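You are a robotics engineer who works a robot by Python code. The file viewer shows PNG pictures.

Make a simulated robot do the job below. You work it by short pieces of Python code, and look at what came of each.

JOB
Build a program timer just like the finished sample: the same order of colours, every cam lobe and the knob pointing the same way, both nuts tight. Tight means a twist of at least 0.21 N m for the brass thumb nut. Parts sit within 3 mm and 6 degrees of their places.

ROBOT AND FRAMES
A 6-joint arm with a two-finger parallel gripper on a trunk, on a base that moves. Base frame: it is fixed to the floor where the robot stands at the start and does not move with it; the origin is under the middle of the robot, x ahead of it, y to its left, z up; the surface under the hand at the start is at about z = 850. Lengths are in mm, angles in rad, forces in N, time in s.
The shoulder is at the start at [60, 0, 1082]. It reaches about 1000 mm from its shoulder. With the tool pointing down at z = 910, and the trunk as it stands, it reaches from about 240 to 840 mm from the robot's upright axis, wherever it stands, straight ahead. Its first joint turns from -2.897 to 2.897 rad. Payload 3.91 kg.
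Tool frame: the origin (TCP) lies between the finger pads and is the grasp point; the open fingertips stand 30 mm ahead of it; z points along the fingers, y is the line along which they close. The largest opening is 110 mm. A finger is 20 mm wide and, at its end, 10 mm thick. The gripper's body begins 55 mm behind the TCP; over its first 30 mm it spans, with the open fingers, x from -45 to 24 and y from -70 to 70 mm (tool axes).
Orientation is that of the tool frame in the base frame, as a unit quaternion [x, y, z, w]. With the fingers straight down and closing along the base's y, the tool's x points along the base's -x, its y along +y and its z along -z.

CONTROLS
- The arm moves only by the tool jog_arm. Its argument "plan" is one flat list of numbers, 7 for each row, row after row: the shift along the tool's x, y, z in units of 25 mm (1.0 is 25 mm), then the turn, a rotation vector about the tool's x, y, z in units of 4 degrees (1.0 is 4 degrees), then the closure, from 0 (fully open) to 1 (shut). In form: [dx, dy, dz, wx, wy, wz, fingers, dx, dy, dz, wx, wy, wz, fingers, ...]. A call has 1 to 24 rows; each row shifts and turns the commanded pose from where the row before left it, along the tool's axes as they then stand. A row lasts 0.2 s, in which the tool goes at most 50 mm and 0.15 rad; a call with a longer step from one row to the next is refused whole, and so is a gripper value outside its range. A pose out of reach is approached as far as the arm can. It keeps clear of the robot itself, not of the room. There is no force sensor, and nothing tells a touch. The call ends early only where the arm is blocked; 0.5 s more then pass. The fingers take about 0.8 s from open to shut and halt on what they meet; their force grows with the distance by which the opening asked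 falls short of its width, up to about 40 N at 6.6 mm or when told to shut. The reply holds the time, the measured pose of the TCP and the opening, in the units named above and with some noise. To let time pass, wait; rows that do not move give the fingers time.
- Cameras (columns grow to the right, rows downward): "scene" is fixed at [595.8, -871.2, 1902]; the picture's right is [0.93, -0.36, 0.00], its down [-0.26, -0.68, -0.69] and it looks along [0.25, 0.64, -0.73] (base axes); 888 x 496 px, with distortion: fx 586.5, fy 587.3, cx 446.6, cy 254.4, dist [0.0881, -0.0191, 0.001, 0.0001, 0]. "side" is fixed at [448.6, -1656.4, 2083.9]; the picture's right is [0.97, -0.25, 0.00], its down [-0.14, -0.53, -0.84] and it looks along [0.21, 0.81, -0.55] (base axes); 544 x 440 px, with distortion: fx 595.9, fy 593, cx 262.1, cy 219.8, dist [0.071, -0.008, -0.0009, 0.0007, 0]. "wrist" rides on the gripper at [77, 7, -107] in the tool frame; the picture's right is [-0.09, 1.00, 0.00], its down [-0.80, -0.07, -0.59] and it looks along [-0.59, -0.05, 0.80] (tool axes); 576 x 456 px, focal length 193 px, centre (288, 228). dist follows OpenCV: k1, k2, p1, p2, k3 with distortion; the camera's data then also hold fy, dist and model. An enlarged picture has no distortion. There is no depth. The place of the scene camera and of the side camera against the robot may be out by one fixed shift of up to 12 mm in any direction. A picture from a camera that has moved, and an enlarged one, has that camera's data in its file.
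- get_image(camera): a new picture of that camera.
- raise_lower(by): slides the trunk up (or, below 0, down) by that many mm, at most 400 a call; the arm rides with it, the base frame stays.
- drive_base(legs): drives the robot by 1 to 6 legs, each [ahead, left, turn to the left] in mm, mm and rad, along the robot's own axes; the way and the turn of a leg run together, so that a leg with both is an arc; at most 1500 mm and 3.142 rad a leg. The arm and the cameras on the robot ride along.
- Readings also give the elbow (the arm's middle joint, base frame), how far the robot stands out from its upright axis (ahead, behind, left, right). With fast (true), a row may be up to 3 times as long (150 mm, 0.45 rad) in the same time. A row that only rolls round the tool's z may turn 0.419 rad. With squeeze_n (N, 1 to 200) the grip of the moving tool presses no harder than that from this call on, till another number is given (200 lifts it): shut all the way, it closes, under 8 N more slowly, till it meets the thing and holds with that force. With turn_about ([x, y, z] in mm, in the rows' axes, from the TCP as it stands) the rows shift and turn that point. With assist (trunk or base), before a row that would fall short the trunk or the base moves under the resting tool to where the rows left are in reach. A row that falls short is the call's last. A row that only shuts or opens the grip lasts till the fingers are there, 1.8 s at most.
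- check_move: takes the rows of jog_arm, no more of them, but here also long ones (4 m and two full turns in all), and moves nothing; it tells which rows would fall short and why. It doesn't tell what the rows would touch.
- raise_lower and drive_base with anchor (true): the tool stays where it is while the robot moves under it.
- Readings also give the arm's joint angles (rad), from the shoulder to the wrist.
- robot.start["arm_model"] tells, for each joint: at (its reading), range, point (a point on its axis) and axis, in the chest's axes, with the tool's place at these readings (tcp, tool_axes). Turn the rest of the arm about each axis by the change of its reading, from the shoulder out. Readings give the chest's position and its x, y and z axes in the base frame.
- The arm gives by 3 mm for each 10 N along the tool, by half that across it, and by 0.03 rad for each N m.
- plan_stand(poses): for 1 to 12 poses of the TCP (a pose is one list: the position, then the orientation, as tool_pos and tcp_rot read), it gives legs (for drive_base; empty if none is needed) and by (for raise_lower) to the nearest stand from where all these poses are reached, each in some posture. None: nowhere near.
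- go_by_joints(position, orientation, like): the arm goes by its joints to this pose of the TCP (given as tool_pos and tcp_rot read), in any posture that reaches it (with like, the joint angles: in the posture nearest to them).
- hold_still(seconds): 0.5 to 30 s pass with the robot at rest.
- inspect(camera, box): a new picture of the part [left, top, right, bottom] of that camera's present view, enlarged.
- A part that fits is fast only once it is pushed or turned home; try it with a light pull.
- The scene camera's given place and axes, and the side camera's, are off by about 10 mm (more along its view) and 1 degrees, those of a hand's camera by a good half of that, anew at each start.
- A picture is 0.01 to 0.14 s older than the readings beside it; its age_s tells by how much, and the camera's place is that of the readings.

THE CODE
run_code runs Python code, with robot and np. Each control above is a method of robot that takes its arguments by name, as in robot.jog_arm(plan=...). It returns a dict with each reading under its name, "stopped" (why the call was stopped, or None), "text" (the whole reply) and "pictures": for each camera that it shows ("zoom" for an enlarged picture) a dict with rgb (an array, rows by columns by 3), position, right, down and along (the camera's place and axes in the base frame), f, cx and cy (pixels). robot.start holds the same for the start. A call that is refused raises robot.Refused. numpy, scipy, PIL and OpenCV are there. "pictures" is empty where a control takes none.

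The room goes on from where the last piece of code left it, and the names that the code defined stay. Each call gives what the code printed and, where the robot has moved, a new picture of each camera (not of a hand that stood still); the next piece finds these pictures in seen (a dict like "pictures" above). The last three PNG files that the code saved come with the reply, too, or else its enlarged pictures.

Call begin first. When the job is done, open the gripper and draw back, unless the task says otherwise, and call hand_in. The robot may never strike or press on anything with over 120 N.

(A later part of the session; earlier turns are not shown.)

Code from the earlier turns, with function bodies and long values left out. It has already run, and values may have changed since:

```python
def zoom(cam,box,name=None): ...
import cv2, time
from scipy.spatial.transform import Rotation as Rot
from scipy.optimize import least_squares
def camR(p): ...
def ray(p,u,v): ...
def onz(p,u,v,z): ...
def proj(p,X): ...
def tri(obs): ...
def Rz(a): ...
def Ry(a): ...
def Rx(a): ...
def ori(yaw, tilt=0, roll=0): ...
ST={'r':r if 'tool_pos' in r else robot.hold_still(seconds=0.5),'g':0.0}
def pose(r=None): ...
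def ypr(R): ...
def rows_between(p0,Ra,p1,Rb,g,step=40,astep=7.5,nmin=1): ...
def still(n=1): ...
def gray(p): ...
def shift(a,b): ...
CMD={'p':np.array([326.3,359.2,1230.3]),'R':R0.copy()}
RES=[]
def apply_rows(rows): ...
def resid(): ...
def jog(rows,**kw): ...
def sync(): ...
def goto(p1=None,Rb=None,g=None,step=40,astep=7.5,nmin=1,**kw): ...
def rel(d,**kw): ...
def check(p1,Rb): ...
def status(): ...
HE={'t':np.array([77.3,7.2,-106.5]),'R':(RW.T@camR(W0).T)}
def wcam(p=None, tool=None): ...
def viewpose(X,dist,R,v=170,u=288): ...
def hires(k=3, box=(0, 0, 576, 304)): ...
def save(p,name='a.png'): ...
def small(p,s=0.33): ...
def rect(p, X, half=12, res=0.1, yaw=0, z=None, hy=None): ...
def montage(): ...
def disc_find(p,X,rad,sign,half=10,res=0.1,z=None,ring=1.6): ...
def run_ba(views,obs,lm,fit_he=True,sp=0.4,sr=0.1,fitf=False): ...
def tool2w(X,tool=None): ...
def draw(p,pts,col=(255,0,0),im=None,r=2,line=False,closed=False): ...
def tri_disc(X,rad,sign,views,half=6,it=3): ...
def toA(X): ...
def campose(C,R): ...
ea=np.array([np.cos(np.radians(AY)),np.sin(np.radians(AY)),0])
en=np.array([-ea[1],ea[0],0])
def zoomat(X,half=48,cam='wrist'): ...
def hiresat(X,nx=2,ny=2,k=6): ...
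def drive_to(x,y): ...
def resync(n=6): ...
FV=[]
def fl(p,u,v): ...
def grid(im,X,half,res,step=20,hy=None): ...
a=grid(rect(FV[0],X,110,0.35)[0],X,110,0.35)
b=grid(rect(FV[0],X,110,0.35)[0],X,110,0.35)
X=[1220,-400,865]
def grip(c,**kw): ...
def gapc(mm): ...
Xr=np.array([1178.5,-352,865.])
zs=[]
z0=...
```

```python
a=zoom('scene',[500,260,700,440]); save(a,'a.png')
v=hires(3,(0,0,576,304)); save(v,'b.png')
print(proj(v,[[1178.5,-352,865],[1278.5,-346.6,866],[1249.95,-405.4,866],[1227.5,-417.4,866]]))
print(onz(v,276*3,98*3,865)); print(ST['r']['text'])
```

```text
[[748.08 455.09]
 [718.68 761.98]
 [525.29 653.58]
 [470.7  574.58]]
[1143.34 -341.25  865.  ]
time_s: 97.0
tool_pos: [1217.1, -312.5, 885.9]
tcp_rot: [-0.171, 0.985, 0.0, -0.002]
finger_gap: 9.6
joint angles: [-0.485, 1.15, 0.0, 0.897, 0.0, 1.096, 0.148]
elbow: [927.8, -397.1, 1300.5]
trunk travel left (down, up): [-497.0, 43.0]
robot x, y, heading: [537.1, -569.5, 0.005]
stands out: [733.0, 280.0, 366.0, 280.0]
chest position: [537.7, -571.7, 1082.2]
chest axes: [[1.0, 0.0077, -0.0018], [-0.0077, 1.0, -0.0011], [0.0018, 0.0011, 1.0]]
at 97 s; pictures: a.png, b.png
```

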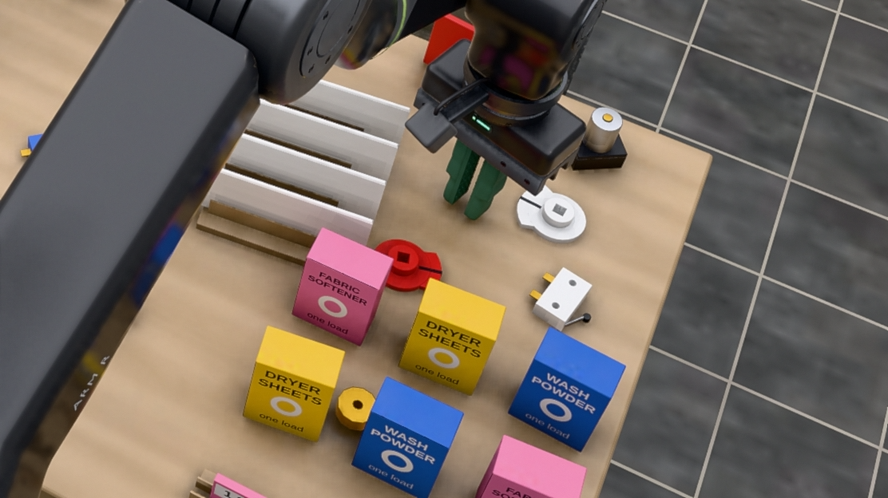

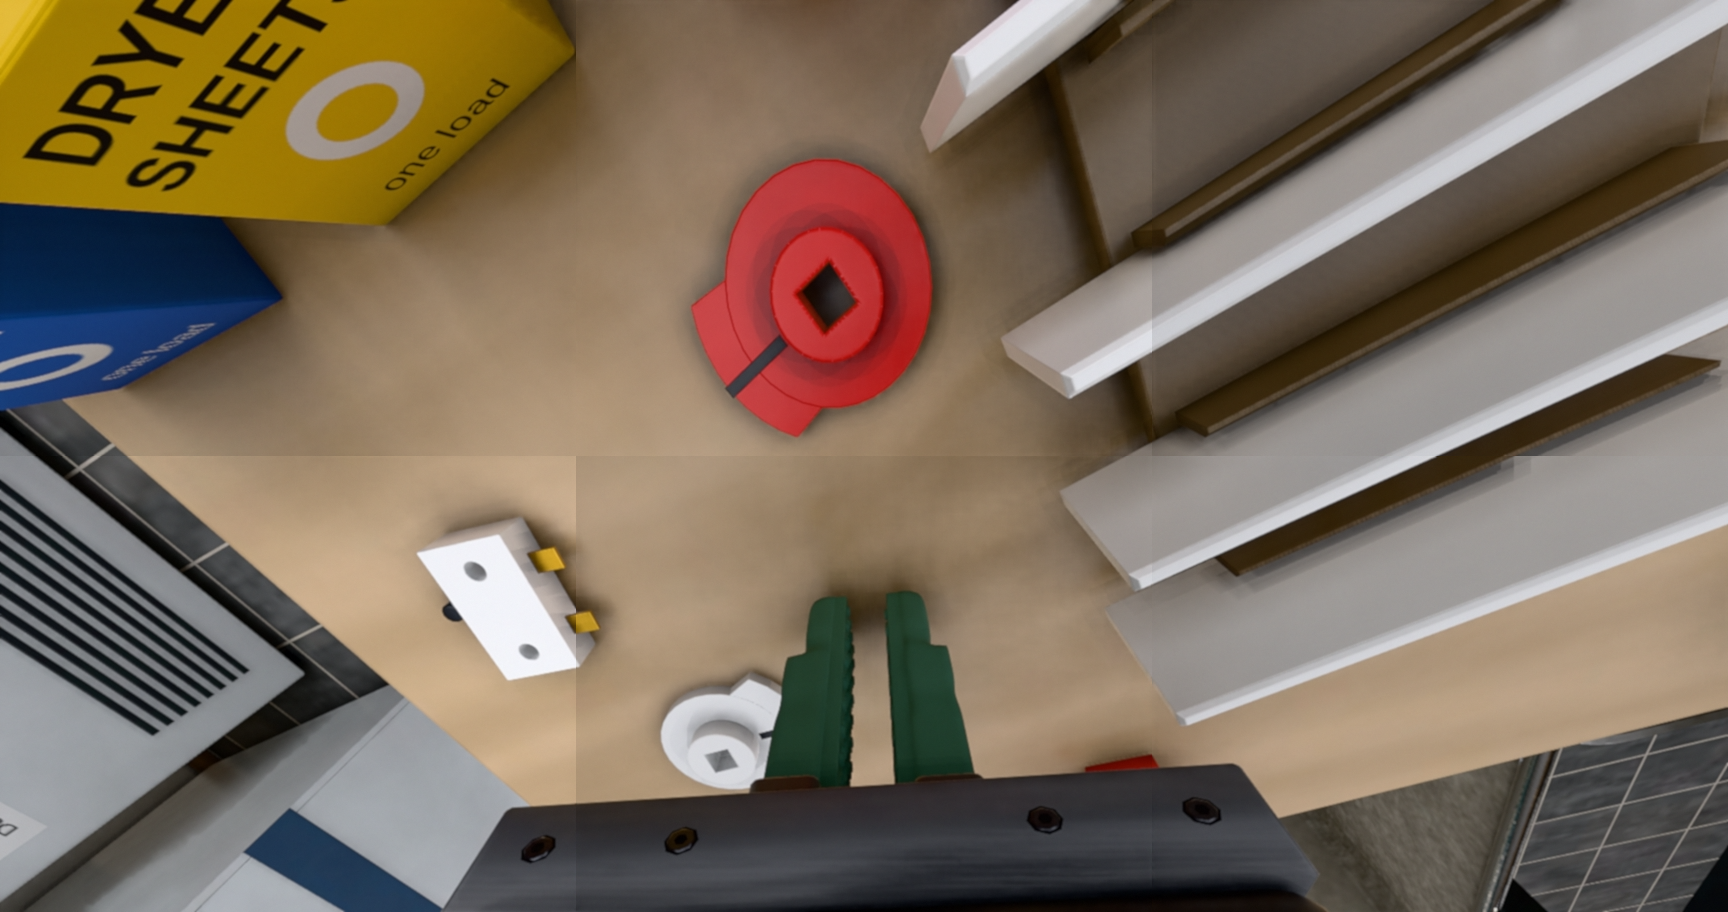

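```python
box=[122,160,218,236]
ref=zoom('wrist',box)
for k in range(10):
    rel([0,0,-1],nmin=1); still(); z=zoom('wrist',box); print(round(CMD['p'][2],1),resid()[0],shift(ref,z))
rel([0,0,12],nmin=2); status()
```

```text
887.0 [-1.6 -1.6 -2.1] [1.59 8.94]
886.0 [-1.8 -1.2 -1.9] [-5.52 12.58]
885.0 [-1.6  0.1 -1.6] [-9.58 13.38]
884.0 [-0.5 -1.  -1.9] [-13.6   13.86]
883.0 [-0.3 -0.  -4.1] [-19.74  19.95]
882.0 [-1.7 -0.8 -0.6] [-14.15  25.66]
881.0 [-0.4 -0.7 -0.3] [-18.58  26.7 ]
880.0 [-0.5 -0.6  0.6] [-19.55  27.19]
879.0 [-0.4 -0.7  1.6] [-19.5   26.96]
878.0 [-0.4 -0.7  2.6] [-19.62  27.08]
t 107.3 cmd [1218. -312.  890.] [20. -0.  0.] res [-0.9 -0.4 -2.2] [-0.04  0.23 -0.3 ] gap 9.7 q [-0.48  1.15  0.    0.9   0.    1.1   0.15]
at 107 s; pictures: scene, wrist, side, 304_zoom.png, 307_zoom.png, 310_zoom.png
```

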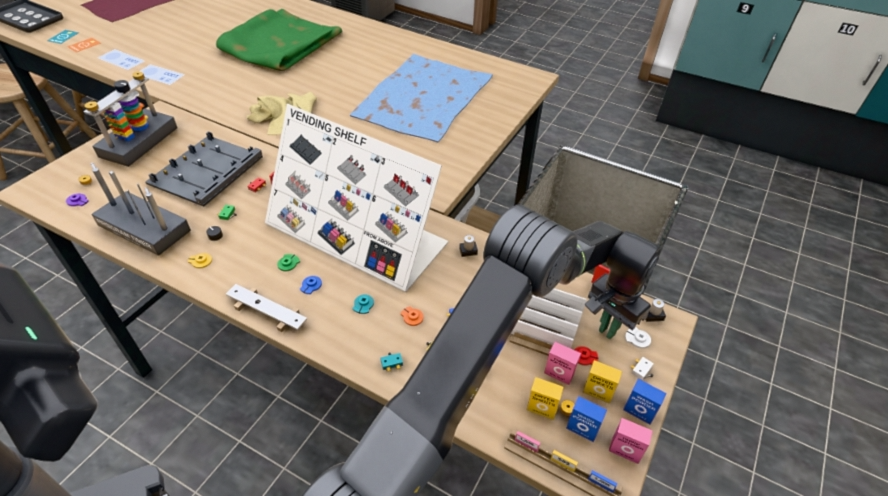

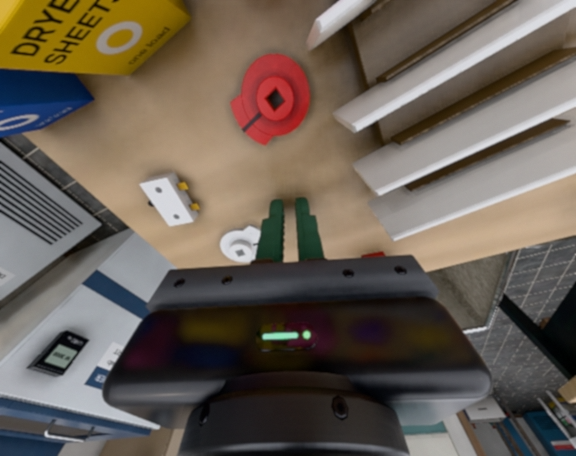

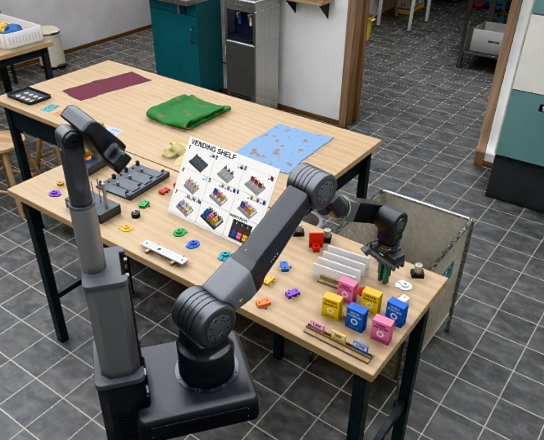

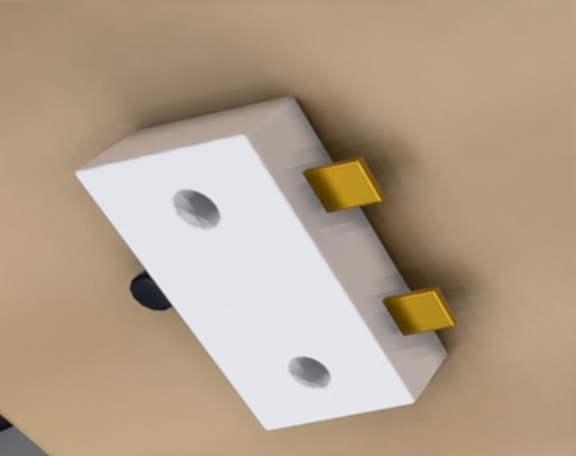

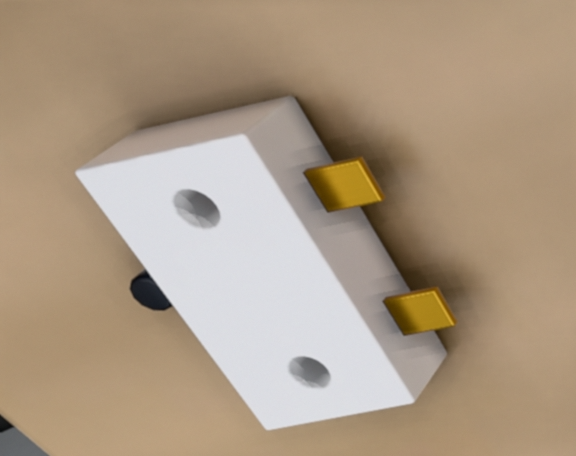

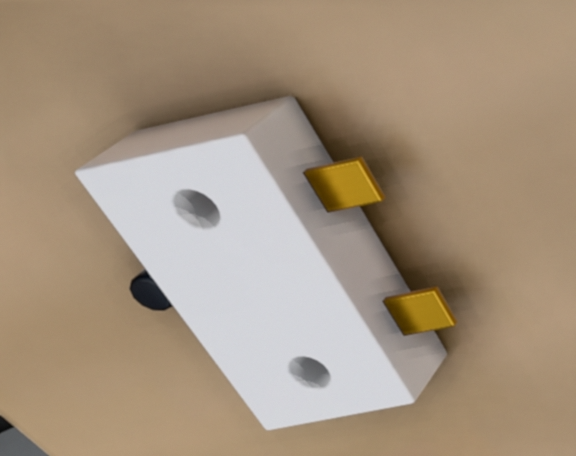

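```python
def circ(r,z,c=(0,0),a0=0,a1=360,n=48):
    a=np.radians(np.linspace(a0,a1,n,endpoint=(a1-a0<360)))
    return np.c_[c[0]+r*np.cos(a),c[1]+r*np.sin(a),np.full(n,z)],np.c_[-np.sin(a),np.cos(a),np.zeros(n)]
def seg(A,B,n=10,m=0.12):
    A,B=np.array(A,float),np.array(B,float); t=np.linspace(m,1-m,n)[:,None]
    return A+(B-A)*t,np.tile((B-A)/np.linalg.norm(B-A),(n,1))
def poly(pts,z,n=10,m=0.12): return [seg([*pts[i],z],[*pts[(i+1)%len(pts)],z],n,m) for i in range(len(pts))]
def box2(a,b,z,n=10,m=0.12,c=(0,0)): return poly([(c[0]+a/2,c[1]+b/2),(c[0]-a/2,c[1]+b/2),(c[0]-a/2,c[1]-b/2),(c[0]+a/2,c[1]-b/2)],z,n,m)
def cat(L): return np.vstack([l[0] for l in L]),np.vstack([l[1] for l in L])
def pR(q): return Rz(q['yaw'])@Ry(q.get('ry',0))@Rx(q.get('rx',0))
def place(model,q):
    P,T=model(q); R=pR(q); return P@R.T+[q['x'],q['y'],q['z']],T@R.T
def prep(v):
    if 'sm' not in v:
        im=(v['rgb'].astype(np.float32)/255); v['sm']=cv2.GaussianBlur(im,(0,0),0.8)
    return v['sm']
def find_edges(v,P,T,w,mask=None):
    im=prep(v); uv=proj(v,P); t=proj(v,P+0.1*T)-uv; t/=np.linalg.norm(t,axis=1,keepdims=True); n=np.c_[-t[:,1],t[:,0]]
    s=np.arange(-w-1,w+1.01,0.5); prof=0
    for o in (-1.5,0,1.5):
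        xy=(uv[:,None]+s[None,:,None]*n[:,None]+o*t[:,None]-.5).astype(np.float32)
        prof=prof+cv2.remap(im,xy[...,0],xy[...,1],cv2.INTER_LINEAR)/3
    g=np.linalg.norm(prof[:,2:]-prof[:,:-2],axis=2); ss=s[1:-1]
    sc=np.sqrt(g)*np.exp(-0.5*(ss/(w*1.0))**2); k=np.clip(sc.argmax(1),1,len(ss)-2); i=np.arange(len(k))
    a,b,c=g[i,k-1],g[i,k],g[i,k+1]; off=np.clip(0.5*(a-c)/np.minimum(a-2*b+c,-1e-9),-1,1)*0.5
    h,wd=im.shape[:2]; ok=(b>0.008)&(uv[:,0]>w+2)&(uv[:,0]<wd-w-2)&(uv[:,1]>w+2)&(uv[:,1]<h-w-2)
    if mask is not None:
        ui=np.clip(uv.astype(int),0,[wd-1,h-1]); ok&=~mask[ui[:,1],ui[:,0]]
    return uv+(ss[k]+off)[:,None]*n,n,ok*np.minimum(1,b/0.04)
def finger_mask(v,gap=None):
    gap=v.get('gap',110) if gap is None else gap; m=np.zeros(v['rgb'].shape[:2],np.uint8)
    if 'tool' not in v: return m>0
    for sg in (1,-1):
        for (z0,z1,th) in ((0,30.3,11),(-60,6,19)):
            B=np.array([[x,sg*y,z] for x in(-10.7,10.7) for y in (gap/2-0.8,gap/2+th) for z in (z0,z1)])
            uv=proj(v,tool2w(B,v['tool'])); cv2.fillConvexPoly(m,cv2.convexHull(uv.astype(np.int32)),1)
    B=np.array([[x,y,z] for x in(-45,15) for y in (-75,75) for z in (-55,-85)]); uv=proj(v,tool2w(B,v['tool'])); cv2.fillConvexPoly(m,cv2.convexHull(uv.astype(np.int32)),1)
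    return m>0
def efit(views,model,q0,free,ws=(14,8,4,3,3),prior=None,usemask=True):
    q=dict(q0); views=views if isinstance(views,list) else [views]
    masks=[finger_mask(v) if usemask else None for v in views]
    for w in ws:
        P,T=place(model,q); E=[find_edges(v,P,T,w,m) for v,m in zip(views,masks)]
        def f(x):
            qq=dict(q); qq.update(zip(free,x)); P,_=place(model,qq)
            r=[((proj(v,P)-e)*n).sum(1)*wt for v,(e,n,wt) in zip(views,E)]
            if prior: r.append(np.array([(qq[k]-m)/s*0.5 for k,(m,s) in prior.items() if k in free]))
            return np.concatenate(r)
        s=least_squares(f,[q[k] for k in free],loss='cauchy',f_scale=max(0.6,w/6)); q.update(zip(free,s.x))
    wt=np.concatenate([e[2] for e in E]); r=s.fun[:len(wt)][wt>0.3]/wt[wt>0.3]
    q['med']=float(np.median(np.abs(r))); q['inl']=int((np.abs(r)<1).sum()); q['n']=len(wt); return q
def overlay(v,model,q,col=(0,255,255),im=None,crop=True,pad=50):
    P,_=place(model,q); im=v['rgb'].copy() if im is None else im; uv=proj(v,P)
    for u in uv-.5: cv2.circle(im,tuple(np.round(u*16).astype(int)),10,col,-1,cv2.LINE_AA,4)
    if crop:
        l,t=np.maximum(uv.min(0)-pad,0).astype(int); r_,b=(uv.max(0)+pad).astype(int); im=im[t:b,l:r_]
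    return im
def row(ims):
    h=max(i.shape[0] for i in ims); return np.hstack([np.pad(i,((0,h-i.shape[0]),(0,4),(0,0))) for i in ims])
def qs(q): return ' '.join(f'{k}={v:.2f}' for k,v in q.items())
CD=dict(rh=11.,s=8.6,rd=21.,hh=8.,lw=2.6)
def m_cam(q):
    d={**CD,**q}
    return cat([circ(d['rh'],0,n=48)]+box2(d['s'],d['s'],0,8,0.2)+[circ(d['rd'],-d['hh'],a0=55,a1=305,n=48),seg([14,d['lw']/2,-d['hh']],[28,d['lw']/2,-d['hh']],10),seg([14,-d['lw']/2,-d['hh']],[28,-d['lw']/2,-d['hh']],10)])
def look(X,half=48):
    v=zoomat(X,half); v['gap']=ST['r']['finger_gap']; return v
Xr=np.array([1143.3,-341.2,864.]); c1=look(Xr)
goto([1218,-312,960]); goto([1143.3,-341.2,960],ori(-20,0),g=gapc(45)); goto([1143.3,-341.2,925]); still(); status(); c2=look(Xr)
q=dict(x=1143.3,y=-341.2,z=864,yaw=-28,**CD)
q1=efit(c1,m_cam,q,['x','y','yaw']); q1=efit(c1,m_cam,q1,['x','y','yaw','rh','s','rd','lw']); print(qs(q1))
q2=efit(c2,m_cam,q1,['x','y','yaw']); q2=efit(c2,m_cam,q2,['x','y','yaw','rh','s','rd','hh','lw']); print(qs(q2))
save(row([overlay(c1,m_cam,q1),overlay(c2,m_cam,q2)]))
```

```text
t 110.9 cmd [1143.3 -341.2  925. ] [-20.  -0.   0.] res [-1.4  0.4 -2.8] [-0.19  0.27  0.08] gap 44.9 q [-0.5   0.95  0.    1.22  0.    0.98  0.85]
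x=1144.59 y=-341.76 z=864.00 yaw=-36.33 rh=11.52 s=8.78 rd=22.02 hh=8.00 lw=-2.76 med=0.16 inl=133.00 n=148.00
x=1144.79 y=-341.32 z=864.00 yaw=-36.65 rh=10.95 s=8.75 rd=22.05 hh=8.03 lw=-2.76 med=0.17 inl=141.00 n=148.00
at 111 s; pictures: scene, wrist, side, a.png
```

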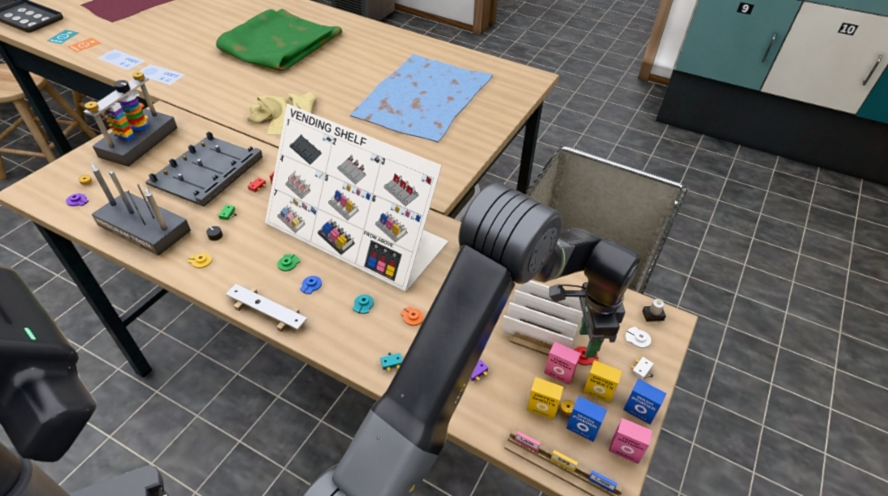

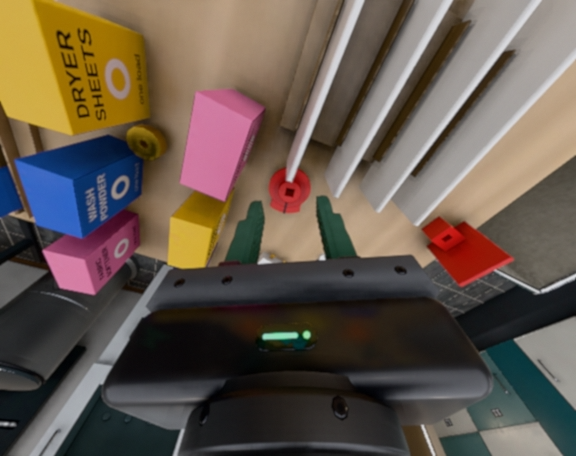

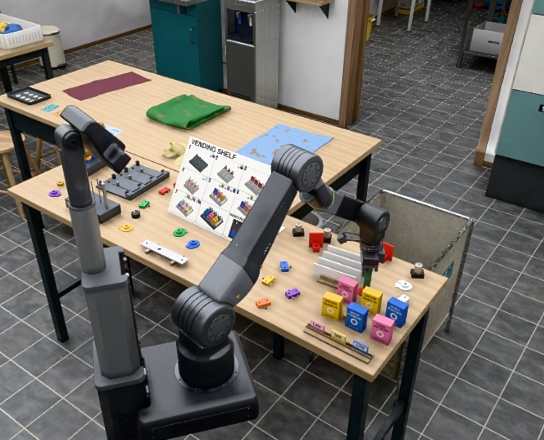

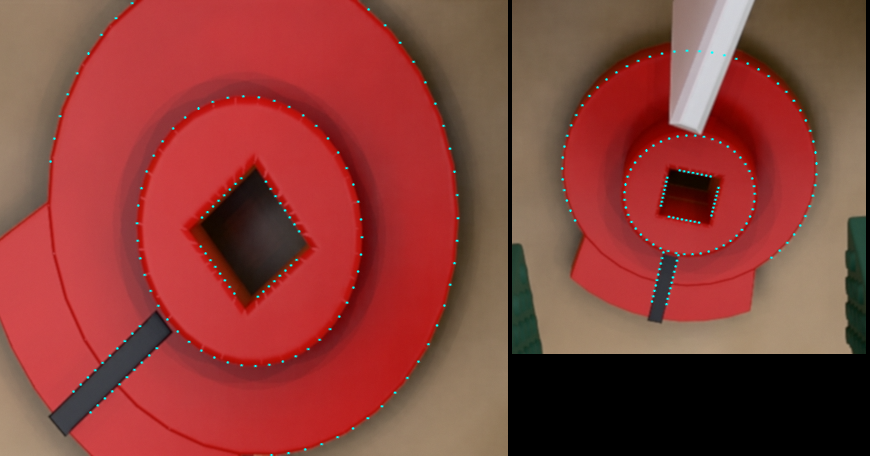

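```python
CD.update(rh=11.,s=8.8,rd=22.,hh=8.,lw=2.76)
v=hires(3,(192,0,384,304)); vv=hires(2,(0,0,576,228))
for n,(u,w_),z in [('div1',(290,179),908),('div2',(338,195),908),('div3',(379,211),908),('pink',(228,200),923),('pink2',(185,184),923),('yel',(226,201),923)]:
    print(n,onz(wcam(),u,w_,z))
def foot(c,yaw,gap,th=19):
    R=Rz(yaw); return [np.array([[c[0],c[1],0]])+np.array([[-10,s*gap/2,0],[10,s*gap/2,0],[10,s*(gap/2+th),0],[-10,s*(gap/2+th),0]])@R.T for s in (1,-1)]
ims=[]
for z in (908,923):
    X=[1144.8,-341.3,z]; im=rect(vv,X,70,0.3)[0]
    for F in foot(X,-40,32):
        cv2.polylines(im,[np.c_[(F[:,0]-X[0]+70)/.3,(X[1]+70-F[:,1])/.3].astype(np.int32)],True,(0,255,255),1)
    ims.append(grid(im,X,70,.3))
save(row(ims))
```

```text
div1 [1115.   -327.95  908.  ]
div2 [1141.97 -299.85  908.  ]
div3 [1169.69 -273.67  908.  ]
pink [1105.35 -370.73  923.  ]
pink2 [1083.82 -389.45  923.  ]
yel [1105.43 -372.45  923.  ]
at 111 s; pictures: a.png
```

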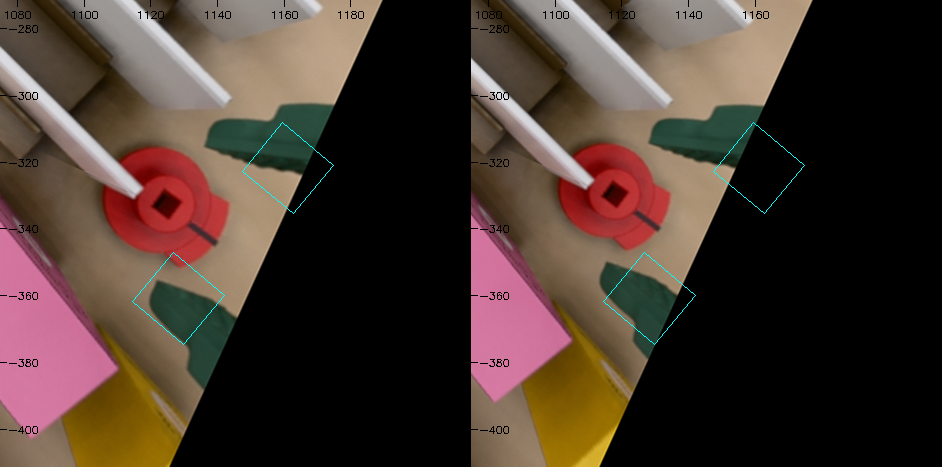

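```python
goto([1144.8,-341.3,945],ori(-40),g=gapc(32)); still()
c=look([1144.8,-341.3,864]); q=efit(c,m_cam,dict(x=1144.8,y=-341.3,z=865,yaw=-36.5),['x','y','yaw']); print(qs(q))
assert np.hypot(q['x']-1144.8,q['y']+341.3)<2 and q['inl']>80
goto([q['x'],q['y'],905],step=20); goto([q['x'],q['y'],888.8],step=8); status()
print(grip(1,squeeze_n=25)); status()
rel([0,0,15],step=8); rel([0,0,90],step=30); still(); status()
def inhand(model,q0,free,Xt=(0,0,24),half=48,ws=(14,8,4,3,3),prior=None):
    v=look(tool2w(Xt)[0],half); return v,efit(v,model,q0,free,ws,prior)
p=CMD['p']; v,qh=inhand(m_cam,dict(x=p[0],y=p[1],z=p[2]-23.5,yaw=q['yaw']),['x','y','z','yaw']); print(qs(qh),np.array([qh['x'],qh['y'],qh['z']])-p)
save(overlay(v,m_cam,qh,crop=False))
```

```text
x=1144.62 y=-341.38 z=865.00 yaw=-36.70 med=0.37 inl=140.00 n=148.00
t 114.8 cmd [1144.62 -341.38  888.8 ] [-40.  -0.   0.] res [-1.12  0.28 -1.7 ] [0.05 0.47 0.01] gap 31.7 q [-0.5   1.01  0.    1.22  0.    0.92  1.2 ]
22.1
t 116.0 cmd [1144.62 -341.38  888.8 ] [-40.  -0.   0.] res [-1.52  0.08 -1.6 ] [-0.07  0.15  0.01] gap 22.1 q [-0.5   1.    0.    1.23  0.    0.91  1.2 ]
t 118.3 cmd [1144.62 -341.38  993.8 ] [-40.  -0.   0.] res [-0.52 -0.62 -3.  ] [-0.03  0.25  0.01] gap 22.1 q [-0.5   0.85  0.    1.18  0.    1.11  1.2 ]
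x=1143.55 y=-340.11 z=971.46 yaw=-36.93 med=0.44 inl=87.00 n=148.00 [ -1.07   1.27 -22.34]
at 118 s; pictures: scene, wrist, side, a.png
```

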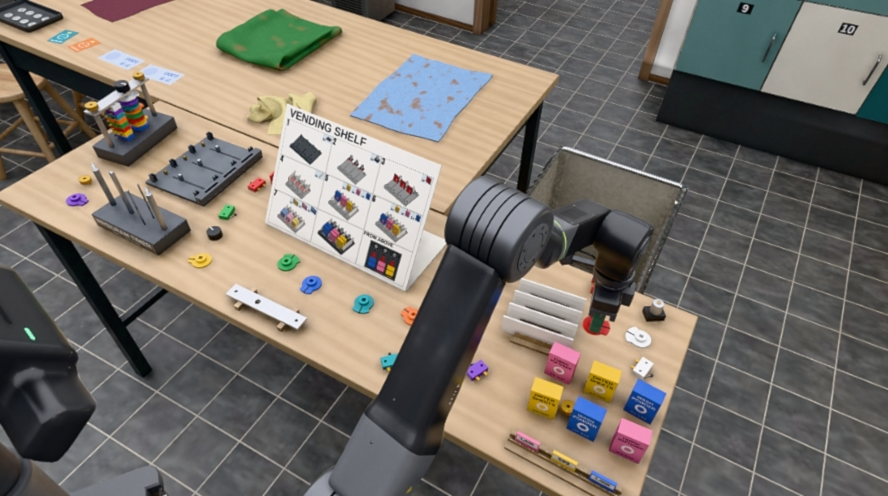

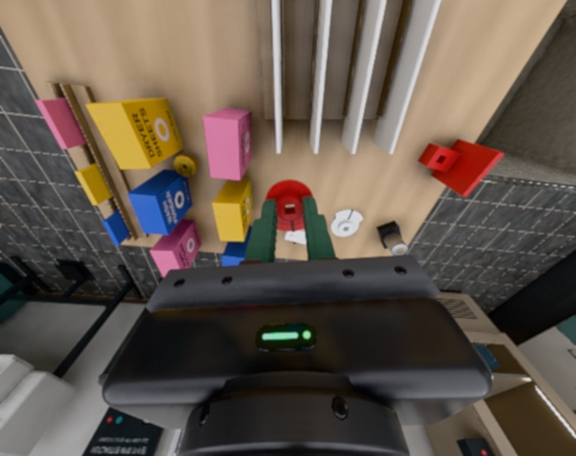

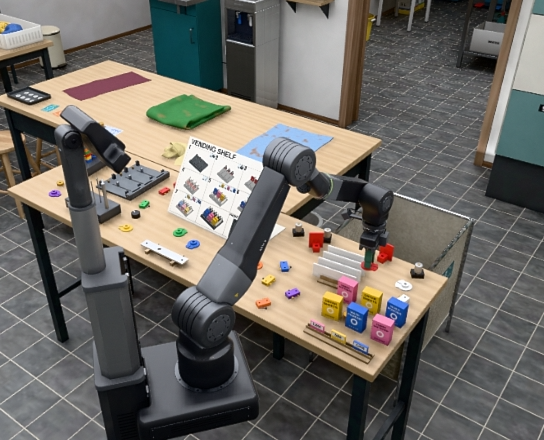

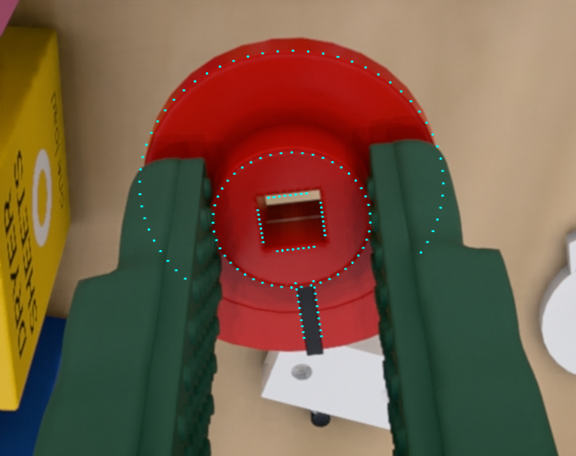

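```python
def AN(a,n): return ea[:2]*a+en[:2]*n
spots=dict(c_red=AN(495,445),c_white=AN(572,442),s_white=AN(565,512),nut2=AN(440,505)); print(spots)
s=spots['c_red']; goto([*s,1000],ori(39)); still(); status()
vv=hires(2,(0,0,576,228)); X=[*AN(520,490),855]; im=grid(rect(vv,X,170,0.5)[0],X,170,.5,40)
for k,s_ in spots.items(): cv2.circle(im,(int((s_[0]-X[0]+170)/.5),int((X[1]+170-s_[1])/.5)),60,(0,0,255),1)
save(im)
```

```text
{'c_red': array([ 657.27, -105.09]), 'c_white': array([ 703.36, -166.85]), 's_white': array([ 753.38, -117.39]), 'nut2': array([669.34, -24.6 ])}
t 122.0 cmd [ 657.27 -105.09 1000.  ] [39. -0.  0.] res [-0.07  0.39  2.  ] [-0.11  0.32 -0.21] gap 22.1 q [-1.57  0.61  0.    1.6   0.01  0.93  0.89]
at 122 s; pictures: scene, wrist, side, a.png
```

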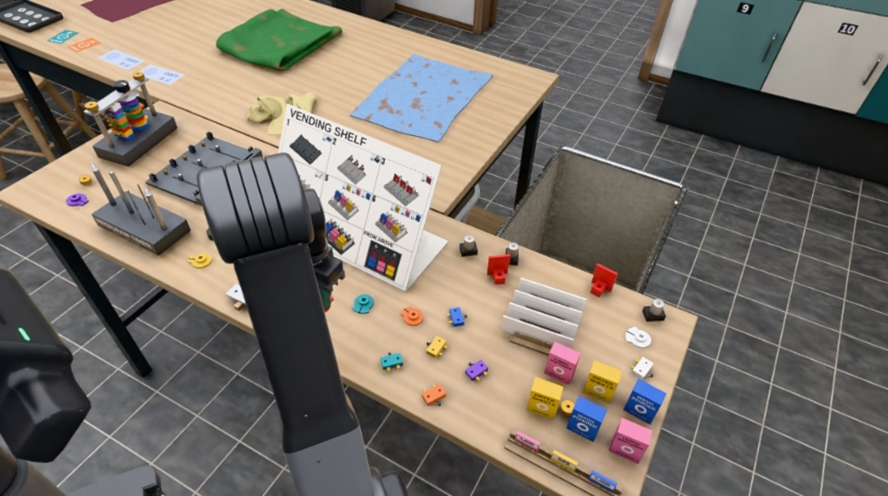

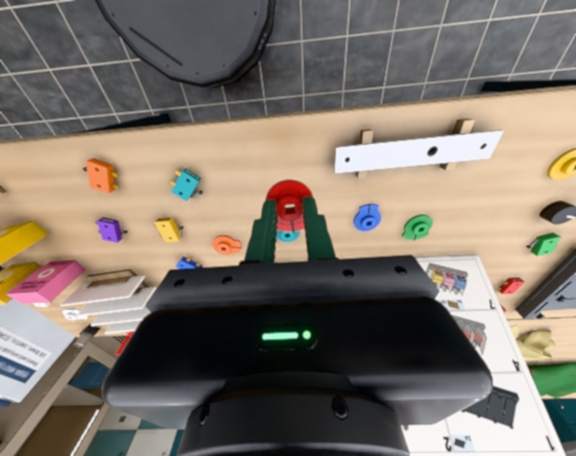

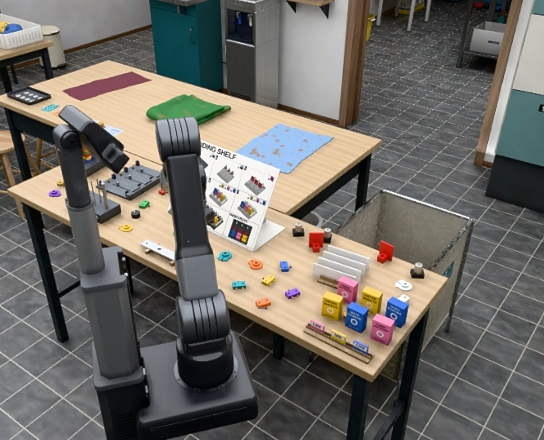

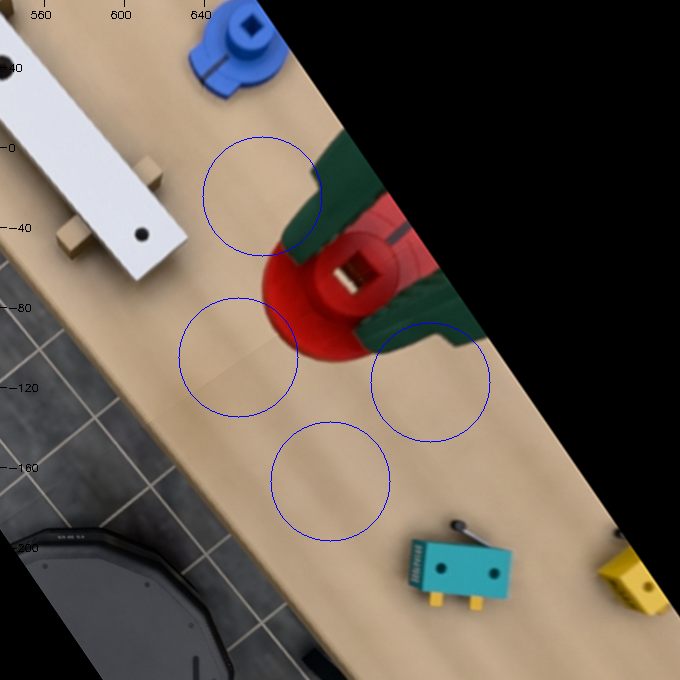

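```python
def chest(r=None):
    r=r or ST['r']; A=np.array(r['chest axes']).T; U,_,Vt=np.linalg.svd(A); return np.array(r['chest position']),U@Vt
C0=(np.array([536.3,-571.7,1081.9]),chest({'chest axes':[[1.0, 0.0077, 0.0001], [-0.0077, 1.0, -0.0005], [-0.0001, 0.0005, 1.0]],'chest position':[0,0,0]})[1])
def truepose():
    c,A=chest(); D=A@C0[1].T; return c+D@(CMD['p']-C0[0]),D@CMD['R']
def sag(): return truepose()[0]-CMD['p']
def resid():
    p,R=pose(); tp,tR=truepose(); return p-tp,np.degrees(Rot.from_matrix(R@tR.T).as_rotvec())
def wcam(p=None,tool=None):
    tp,tR=tool if tool is not None else truepose()
    Rc=tR@HE['R']; d=dict(p) if p is not None else dict(f=193.2,cx=288.,cy=228.)
    d['position']=tp+tR@HE['t']; d['right'],d['down'],d['along']=Rc.T; d['tool']=(tp.copy(),tR.copy()); d['gap']=ST['r']['finger_gap']; return d
def tool2w(X,tool=None):
    tp,tR=tool or truepose(); return np.atleast_2d(X)@tR.T+tp
def tgo(p,R=None,**kw): return goto(np.array(p,float)-sag(),R,**kw)
def status():
    r=ST['r'];dp,dr=resid(); print('t',r['time_s'],'true',truepose()[0],ypr(CMD['R']),'sag',sag(),'res',dp,'gap',r['finger_gap'],'q7',r['joint angles'][6])
s=spots['c_red']
for z in (940,910,895): tgo([*s,z],step=25); status()
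tgo([*s,886.5],step=5); status()
grip(gapc(36)); rel([0,0,20],step=10); rel([0,0,95]); 
goto([1278.5,-346.6,1000],ori(20)); tgo([1278.5,-346.6,940]); still(); status()
c=look([1278.5,-346.6,863]); q=efit(c,m_cam,dict(x=1278.5,y=-346.6,z=863,yaw=123),['x','y','yaw']); print(qs(q)); save(overlay(c,m_cam,q,crop=False))
```

```text
t 123.5 true [ 657.29 -104.98  939.96] [39. -0.  0.] sag [-1.26  1.72 -1.27] res [ 2.01 -2.12  3.04] gap 22.1 q7 0.888
t 124.4 true [ 657.28 -105.13  910.  ] [39. -0.  0.] sag [-1.25  1.68 -1.27] res [ 2.72 -2.17  3.2 ] gap 22.1 q7 0.888
t 125.0 true [ 657.28 -105.03  894.95] [39. -0.  0.] sag [-1.24  1.74 -1.31] res [ 0.72 -0.77  3.15] gap 22.1 q7 0.89
t 125.8 true [ 657.27 -105.1   886.5 ] [39. -0.  0.] sag [-1.24  1.73 -1.31] res [-0.07  0.3   3.2 ] gap 22.1 q7 0.89
t 133.9 true [1278.45 -346.56  940.01] [20. -0.  0.] sag [ 2.2   1.63 -0.57] res [-3.25 -2.94 -3.11] gap 36.0 q7 0.054
x=1279.21 y=-345.96 z=863.00 yaw=120.70 med=0.97 inl=44.00 n=148.00
at 134 s; pictures: scene, wrist, side, a.png
```

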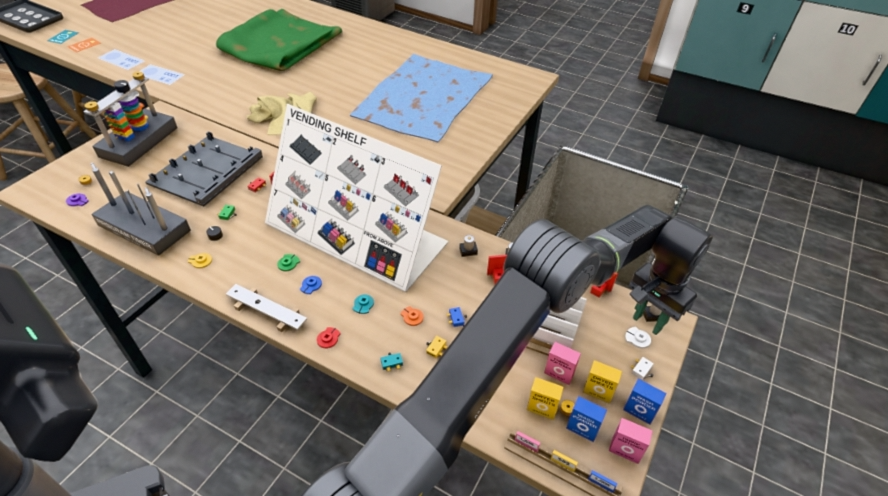

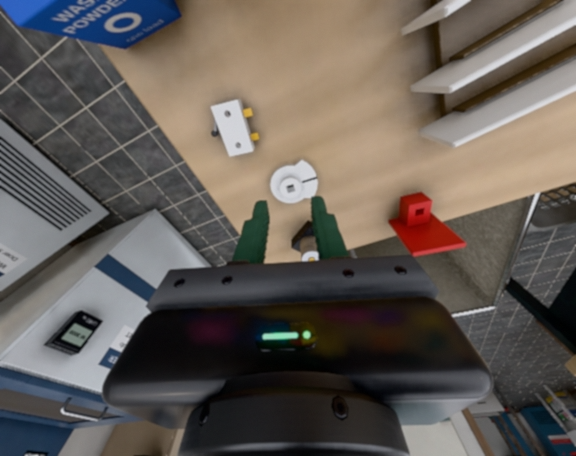

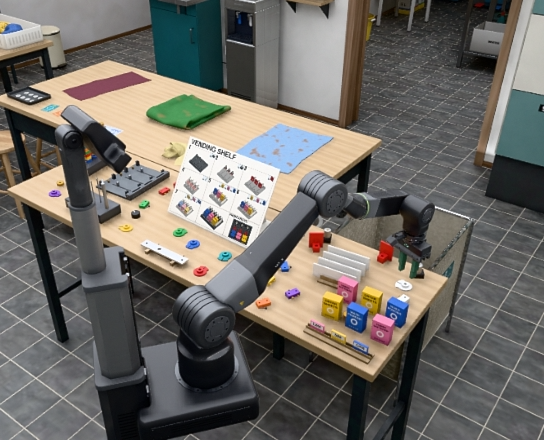

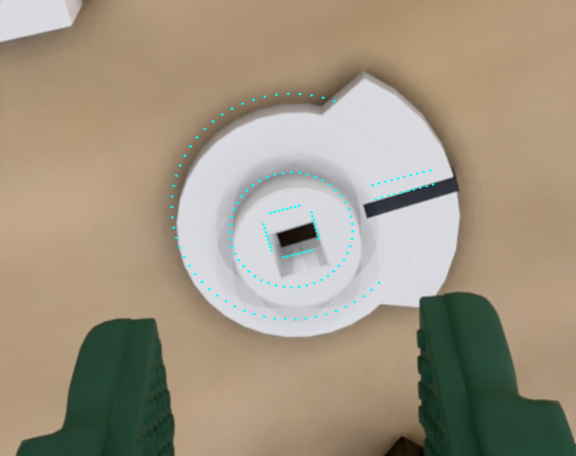

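```python
print(len(RES))
for i,(p,R,dp,dr) in enumerate(RES): print(i,p,dp,dr)
```

```text
38
0 [1133.37 -449.74 1076.38] [-3.37  1.54 -0.68] [-0.12  0.33 -0.17]
1 [1243.37 -379.74 1076.38] [-0.17  1.14 -1.38] [-0.1   0.22 -0.28]
2 [1243.37 -379.74 1076.38] [ 0.23  1.44 -1.38] [ 0.23  0.28 -0.41]
3 [1243.37 -379.74 1076.38] [-0.27  0.84 -1.28] [ 0.23  0.28 -0.41]
4 [1243.37 -379.74 1076.38] [-0.47  1.24 -1.18] [ 0.12  0.26 -0.4 ]
5 [1218. -312. 1000.] [-1.4  0.1 -0.9] [-0.04  0.23 -0.3 ]
6 [1218. -312.  900.] [-1.8 -0.4 -1.9] [-0.04  0.23 -0.3 ]
7 [1218. -312.  888.] [-0.8 -0.5 -2.2] [-0.04  0.23 -0.3 ]
8 [1218. -312.  887.] [-1.7 -1.5 -2.3] [-0.04  0.23 -0.3 ]
9 [1218. -312.  886.] [-1.8 -1.4 -1.9] [-0.04  0.23 -0.3 ]
10 [1218. -312.  885.] [-1.6  0.1 -1.8] [-0.04  0.23 -0.3 ]
11 [1218. -312.  884.] [-0.6 -0.9 -2.1] [-0.04  0.23 -0.3 ]
12 [1218. -312.  883.] [-0.3 -0.  -4.1] [-0.04  0.23 -0.3 ]
13 [1218. -312.  882.] [-1.8 -0.8 -0.6] [-0.04  0.23 -0.3 ]
14 [1218. -312.  881.] [-0.5 -0.7 -0.3] [-0.04  0.23 -0.3 ]
15 [1218. -312.  880.] [-0.4 -0.7  0.6] [-0.04  0.23 -0.3 ]
16 [1218. -312.  879.] [-0.5 -0.7  1.6] [-0.04  0.23 -0.3 ]
17 [1218. -312.  878.] [-0.4 -0.7  2.6] [-0.04  0.23 -0.3 ]
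18 [1218. -312.  890.] [-0.9 -0.4 -2.2] [-0.04  0.23 -0.3 ]
19 [1218. -312.  960.] [ 0.4 -1.2 -2.5] [-0.04  0.23 -0.3 ]
20 [1143.3 -341.2  960. ] [ 0.1  0.5 -1.6] [-0.19  0.27 -0.04]
21 [1143.3 -341.2  925. ] [-1.4  0.7 -3.1] [-0.17  0.38  0.08]
22 [1144.8 -341.3  945. ] [-0.7  0.2 -2.1] [-0.1   0.4  -0.13]
23 [1144.62 -341.38  905.  ] [-0.42  0.48 -2.1 ] [0.05 0.47 0.01]
24 [1144.62 -341.38  888.8 ] [-1.12  0.28 -1.7 ] [0.05 0.47 0.01]
25 [1144.62 -341.38  888.8 ] [-1.52  0.08 -1.6 ] [-0.07  0.15  0.01]
26 [1144.62 -341.38  903.8 ] [-1.12 -0.52  0.  ] [-0.03  0.25  0.01]
27 [1144.62 -341.38  993.8 ] [-0.32 -1.02 -2.8 ] [-0.14  0.29  0.01]
28 [ 657.27 -105.09 1000.  ] [-0.57  0.79  1.5 ] [-0.11  0.32 -0.36]
29 [ 658.55 -106.69  941.22] [ 2.01 -2.12  3.04] [-0.04  0.34 -0.21]
30 [ 658.53 -106.81  911.27] [ 2.72 -2.17  3.2 ] [-0.04  0.34 -0.21]
31 [ 658.52 -106.77  896.27] [ 0.72 -0.77  3.15] [-0.03  0.34 -0.21]
32 [ 658.51 -106.83  887.81] [-0.07  0.3   3.2 ] [-0.03  0.34 -0.21]
33 [ 658.51 -106.83  887.81] [ 1.23 -1.4   2.  ] [-0.03  0.34 -0.21]
34 [ 658.51 -106.83  907.81] [-0.17 -0.86  1.01] [-0.05  0.34 -0.21]
35 [ 658.51 -106.83 1002.81] [0.56 1.82 2.26] [-0.05  0.34 -0.21]
36 [1278.5 -346.6 1000. ] [-1.85 -2.18 -3.63] [0.2  0.26 0.04]
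37 [1276.25 -348.18  940.57] [-3.34 -2.94 -3.03] [0.2  0.25 0.04]
at 134 s; pictures: none, as the robot has not moved
```

```python
def truepose(): return CMD['p'].copy(),CMD['R'].copy()
LOG=[]
for i,(p,R,dp,dr) in enumerate(RES):
    if i in (13,14,15,16,17,32,33): continue
    if 29<=i<=35: dp=dp+[-1.25,1.7,-1.3]
    if i>=36: dp=dp+[2.2,1.6,-0.57]
    if i<29: LOG.append([p.copy(),R.copy(),p+dp,Rot.from_rotvec(np.radians(dr)).as_matrix()@R])
    else: LOG.append([p.copy(),R.copy(),p+dp,None])
def jog(rows,log=True,tol=12,**kw):
    for i in range(0,len(rows),24):
        ch=rows[i:i+24]
        r=robot.jog_arm(plan=[float(x) for row in ch for x in row],**kw); ST['r']=r; ST['g']=ch[-1][6]
        apply_rows(ch); dp,dr=resid()
        if r['stopped'] or np.linalg.norm(dp)>tol:
            print('STOPPED/OFF',r['stopped'],dp,dr,r['text'][:400]); raise RuntimeError('move stopped')
        if log and np.abs(np.array(ch)[:,:6]).sum()>0.3: LOG.append([CMD['p'].copy(),CMD['R'].copy(),*pose()])
    return r
def refit(apply=True):
    c=np.mean([l[0] for l in LOG],0); use=[]; last=None
    for l in LOG:
        if l[3] is not None and (last is None or Rot.from_matrix(l[1]@last.T).magnitude()>0.02): use.append(l); last=l[1]
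    def f(x):
        G=Rot.from_rotvec(np.radians(x[3:])).as_matrix()
        return np.r_[np.ravel([(G@(l[0]-c)+c+x[:3]-l[2])/0.8 for l in LOG]),np.ravel([np.degrees(Rot.from_matrix(G@l[1]@l[3].T).as_rotvec())/0.13 for l in use])]
    s=least_squares(f,np.zeros(6),loss='soft_l1'); x=s.x; G=Rot.from_rotvec(np.radians(x[3:])).as_matrix()
    print('refit',x,'rms',np.sqrt(np.mean(s.fun[:3*len(LOG)].reshape(-1,3)**2,0))*.8,len(LOG),len(use))
    if apply:
        for l in LOG: l[0]=G@(l[0]-c)+c+x[:3]; l[1]=G@l[1]
        CMD['p']=G@(CMD['p']-c)+c+x[:3]; CMD['R']=G@CMD['R']
refit(); status()
def coarse(v,model,q,rng=6,step=0.5,yaws=(0,),mask=True):
    im=prep(v); gx=cv2.Sobel(im,cv2.CV_32F,1,0); gy=cv2.Sobel(im,cv2.CV_32F,0,1)
    gx=cv2.GaussianBlur(gx,(0,0),1.2); gy=cv2.GaussianBlur(gy,(0,0),1.2)
    m=finger_mask(v) if mask else np.zeros(im.shape[:2],bool); gx[m]=0; gy[m]=0
    best=(-1,None); g=np.arange(-rng,rng+.01,step); D=np.array([(a,b,0) for a in g for b in g])
    for dy in yaws:
        qq=dict(q); qq['yaw']=q['yaw']+dy; P,T=place(model,qq); uv=proj(v,P); t=proj(v,P+.1*T)-uv; t/=np.linalg.norm(t,axis=1,keepdims=True)
        U=(proj(v,(P[None]+D[:,None]).reshape(-1,3)).reshape(len(D),-1,2)-.5).astype(np.float32)
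        a=cv2.remap(gx,U[...,0],U[...,1],cv2.INTER_LINEAR); b=cv2.remap(gy,U[...,0],U[...,1],cv2.INTER_LINEAR)
        sc=np.sqrt(np.minimum(np.linalg.norm(-t[None,:,1,None]*a+t[None,:,0,None]*b,axis=2),0.5)).mean(1); k=sc.argmax()
        if sc[k]>best[0]: qq['x']+=D[k,0]; qq['y']+=D[k,1]; best=(sc[k],qq)
    return best[1]
def locate(v,model,q,rng=6,yaws=(-6,-3,0,3,6),free=('x','y','yaw')):
    q=coarse(v,model,q,rng,yaws=yaws); return efit(v,model,q,list(free),ws=(6,4,3,3))
tgo([1278.5,-346.6,935],ori(20)); still(); status()
c=look([1278.5,-346.6,863]); q=locate(c,m_cam,dict(x=1278.5,y=-346.6,z=863,yaw=123)); print(qs(q)); print(qs(efit(c,m_cam,q,['x','y','z','yaw'],ws=(4,3,3)))); save(overlay(c,m_cam,q))
```

```text
refit [-0.72  0.13 -1.31 -0.14  0.37 -0.12] rms [0.88 0.89 0.89] 31 5
t 133.9 true [1275.35 -348.47  938.23] [19.88 -0.39 -0.01] sag [0. 0. 0.] res [-0.15 -1.03 -1.33] gap 36.0 q7 0.054
t 135.2 true [1278.5 -346.6  935. ] [20. -0.  0.] sag [0. 0. 0.] res [ 0.6 -1.6  0.7] gap 36.0 q7 0.059
x=1277.75 y=-346.00 z=863.00 yaw=123.00 med=0.54 inl=86.00 n=148.00
x=1277.64 y=-346.01 z=863.27 yaw=123.04 med=0.56 inl=90.00 n=148.00
at 135 s; pictures: scene, wrist, side, a.png
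```

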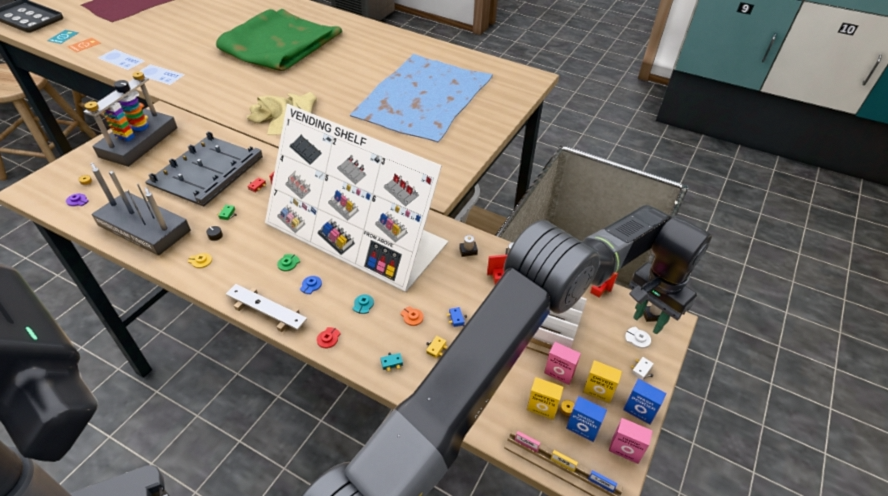

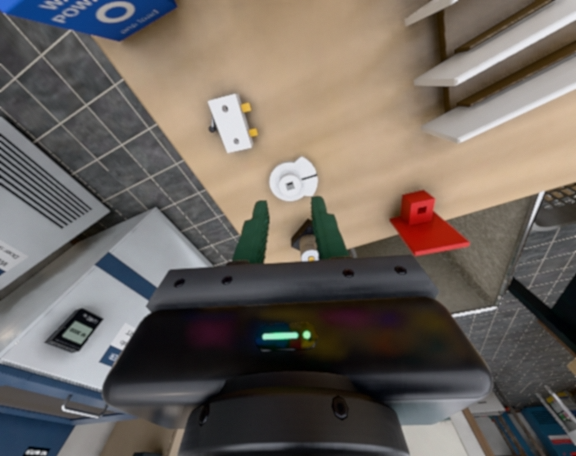

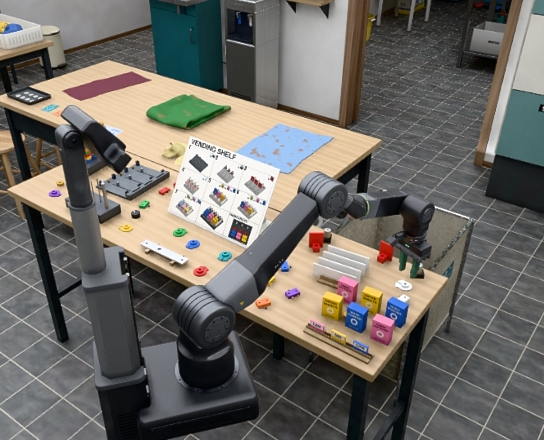

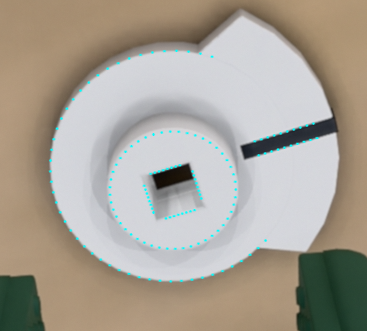

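```python
def pick_at(x,y,z,sq=25,lift=100,expect=None):
    goto([x,y,z+15],step=20); goto([x,y,z],step=6)
    g=grip(1,squeeze_n=sq); print('gap',g,'res',resid()[0])
    if expect and abs(g-expect)>3.5: raise RuntimeError('unexpected gap')
    rel([0,0,12],step=6); rel([0,0,lift-12],step=30)
def put_at(x,y,z,opn,lift=110):
    goto([x,y,z+15],step=25); goto([x,y,z],step=5,log=False); print('put res',resid()[0]); grip(gapc(opn)); rel([0,0,20],step=10); rel([0,0,lift-20])
pick_at(q['x'],q['y'],886.8,expect=22,lift=113)
goto([*spots['c_white'],1000],ori(39)); put_at(*spots['c_white'],886.5,36)
SD=dict(L=42.,Wd=22.,hs=26.,hr=2.5)
def m_sw(q):
    d={**SD,**q}  # x toward the terminals, y along the length; origin at the top face centre
    return cat(box2(d['Wd'],d['L'],0,14,0.08,c=(d.get('ox',0),0))+[circ(d['hr'],0,(0,d['hs']/2),n=20),circ(d['hr'],0,(0,-d['hs']/2),n=20)])
Xw=np.array([1237.7,-411,863.])
goto([*Xw[:2],1000],ori(-62),g=gapc(56)); goto([*Xw[:2],935]); still(); refit()
c=look(Xw); q=locate(c,m_sw,dict(x=Xw[0],y=Xw[1],z=863,yaw=118)); q=efit(c,m_sw,{**SD,'ox':0,**q},['x','y','yaw','L','Wd','hs','hr','ox'],ws=(8,6,4,3,3)); print(qs(q)); save(overlay(c,m_sw,q,crop=False))
```

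```text
gap 21.5 res [ 1.35 -0.3  -0.6 ]
put res [ 0.64 -1.35  0.4 ]
refit [-0.03 -0.03 -0.17 -0.04 -0.03  0.01] rms [0.96 1.01 0.96] 42 8
L=42.42 Wd=24.21 hs=26.27 hr=2.36 ox=-0.52 x=1237.33 y=-415.02 z=863.00 yaw=117.48 med=0.15 inl=80.00 n=96.00
at 155 s; pictures: scene, wrist, side, a.png
```

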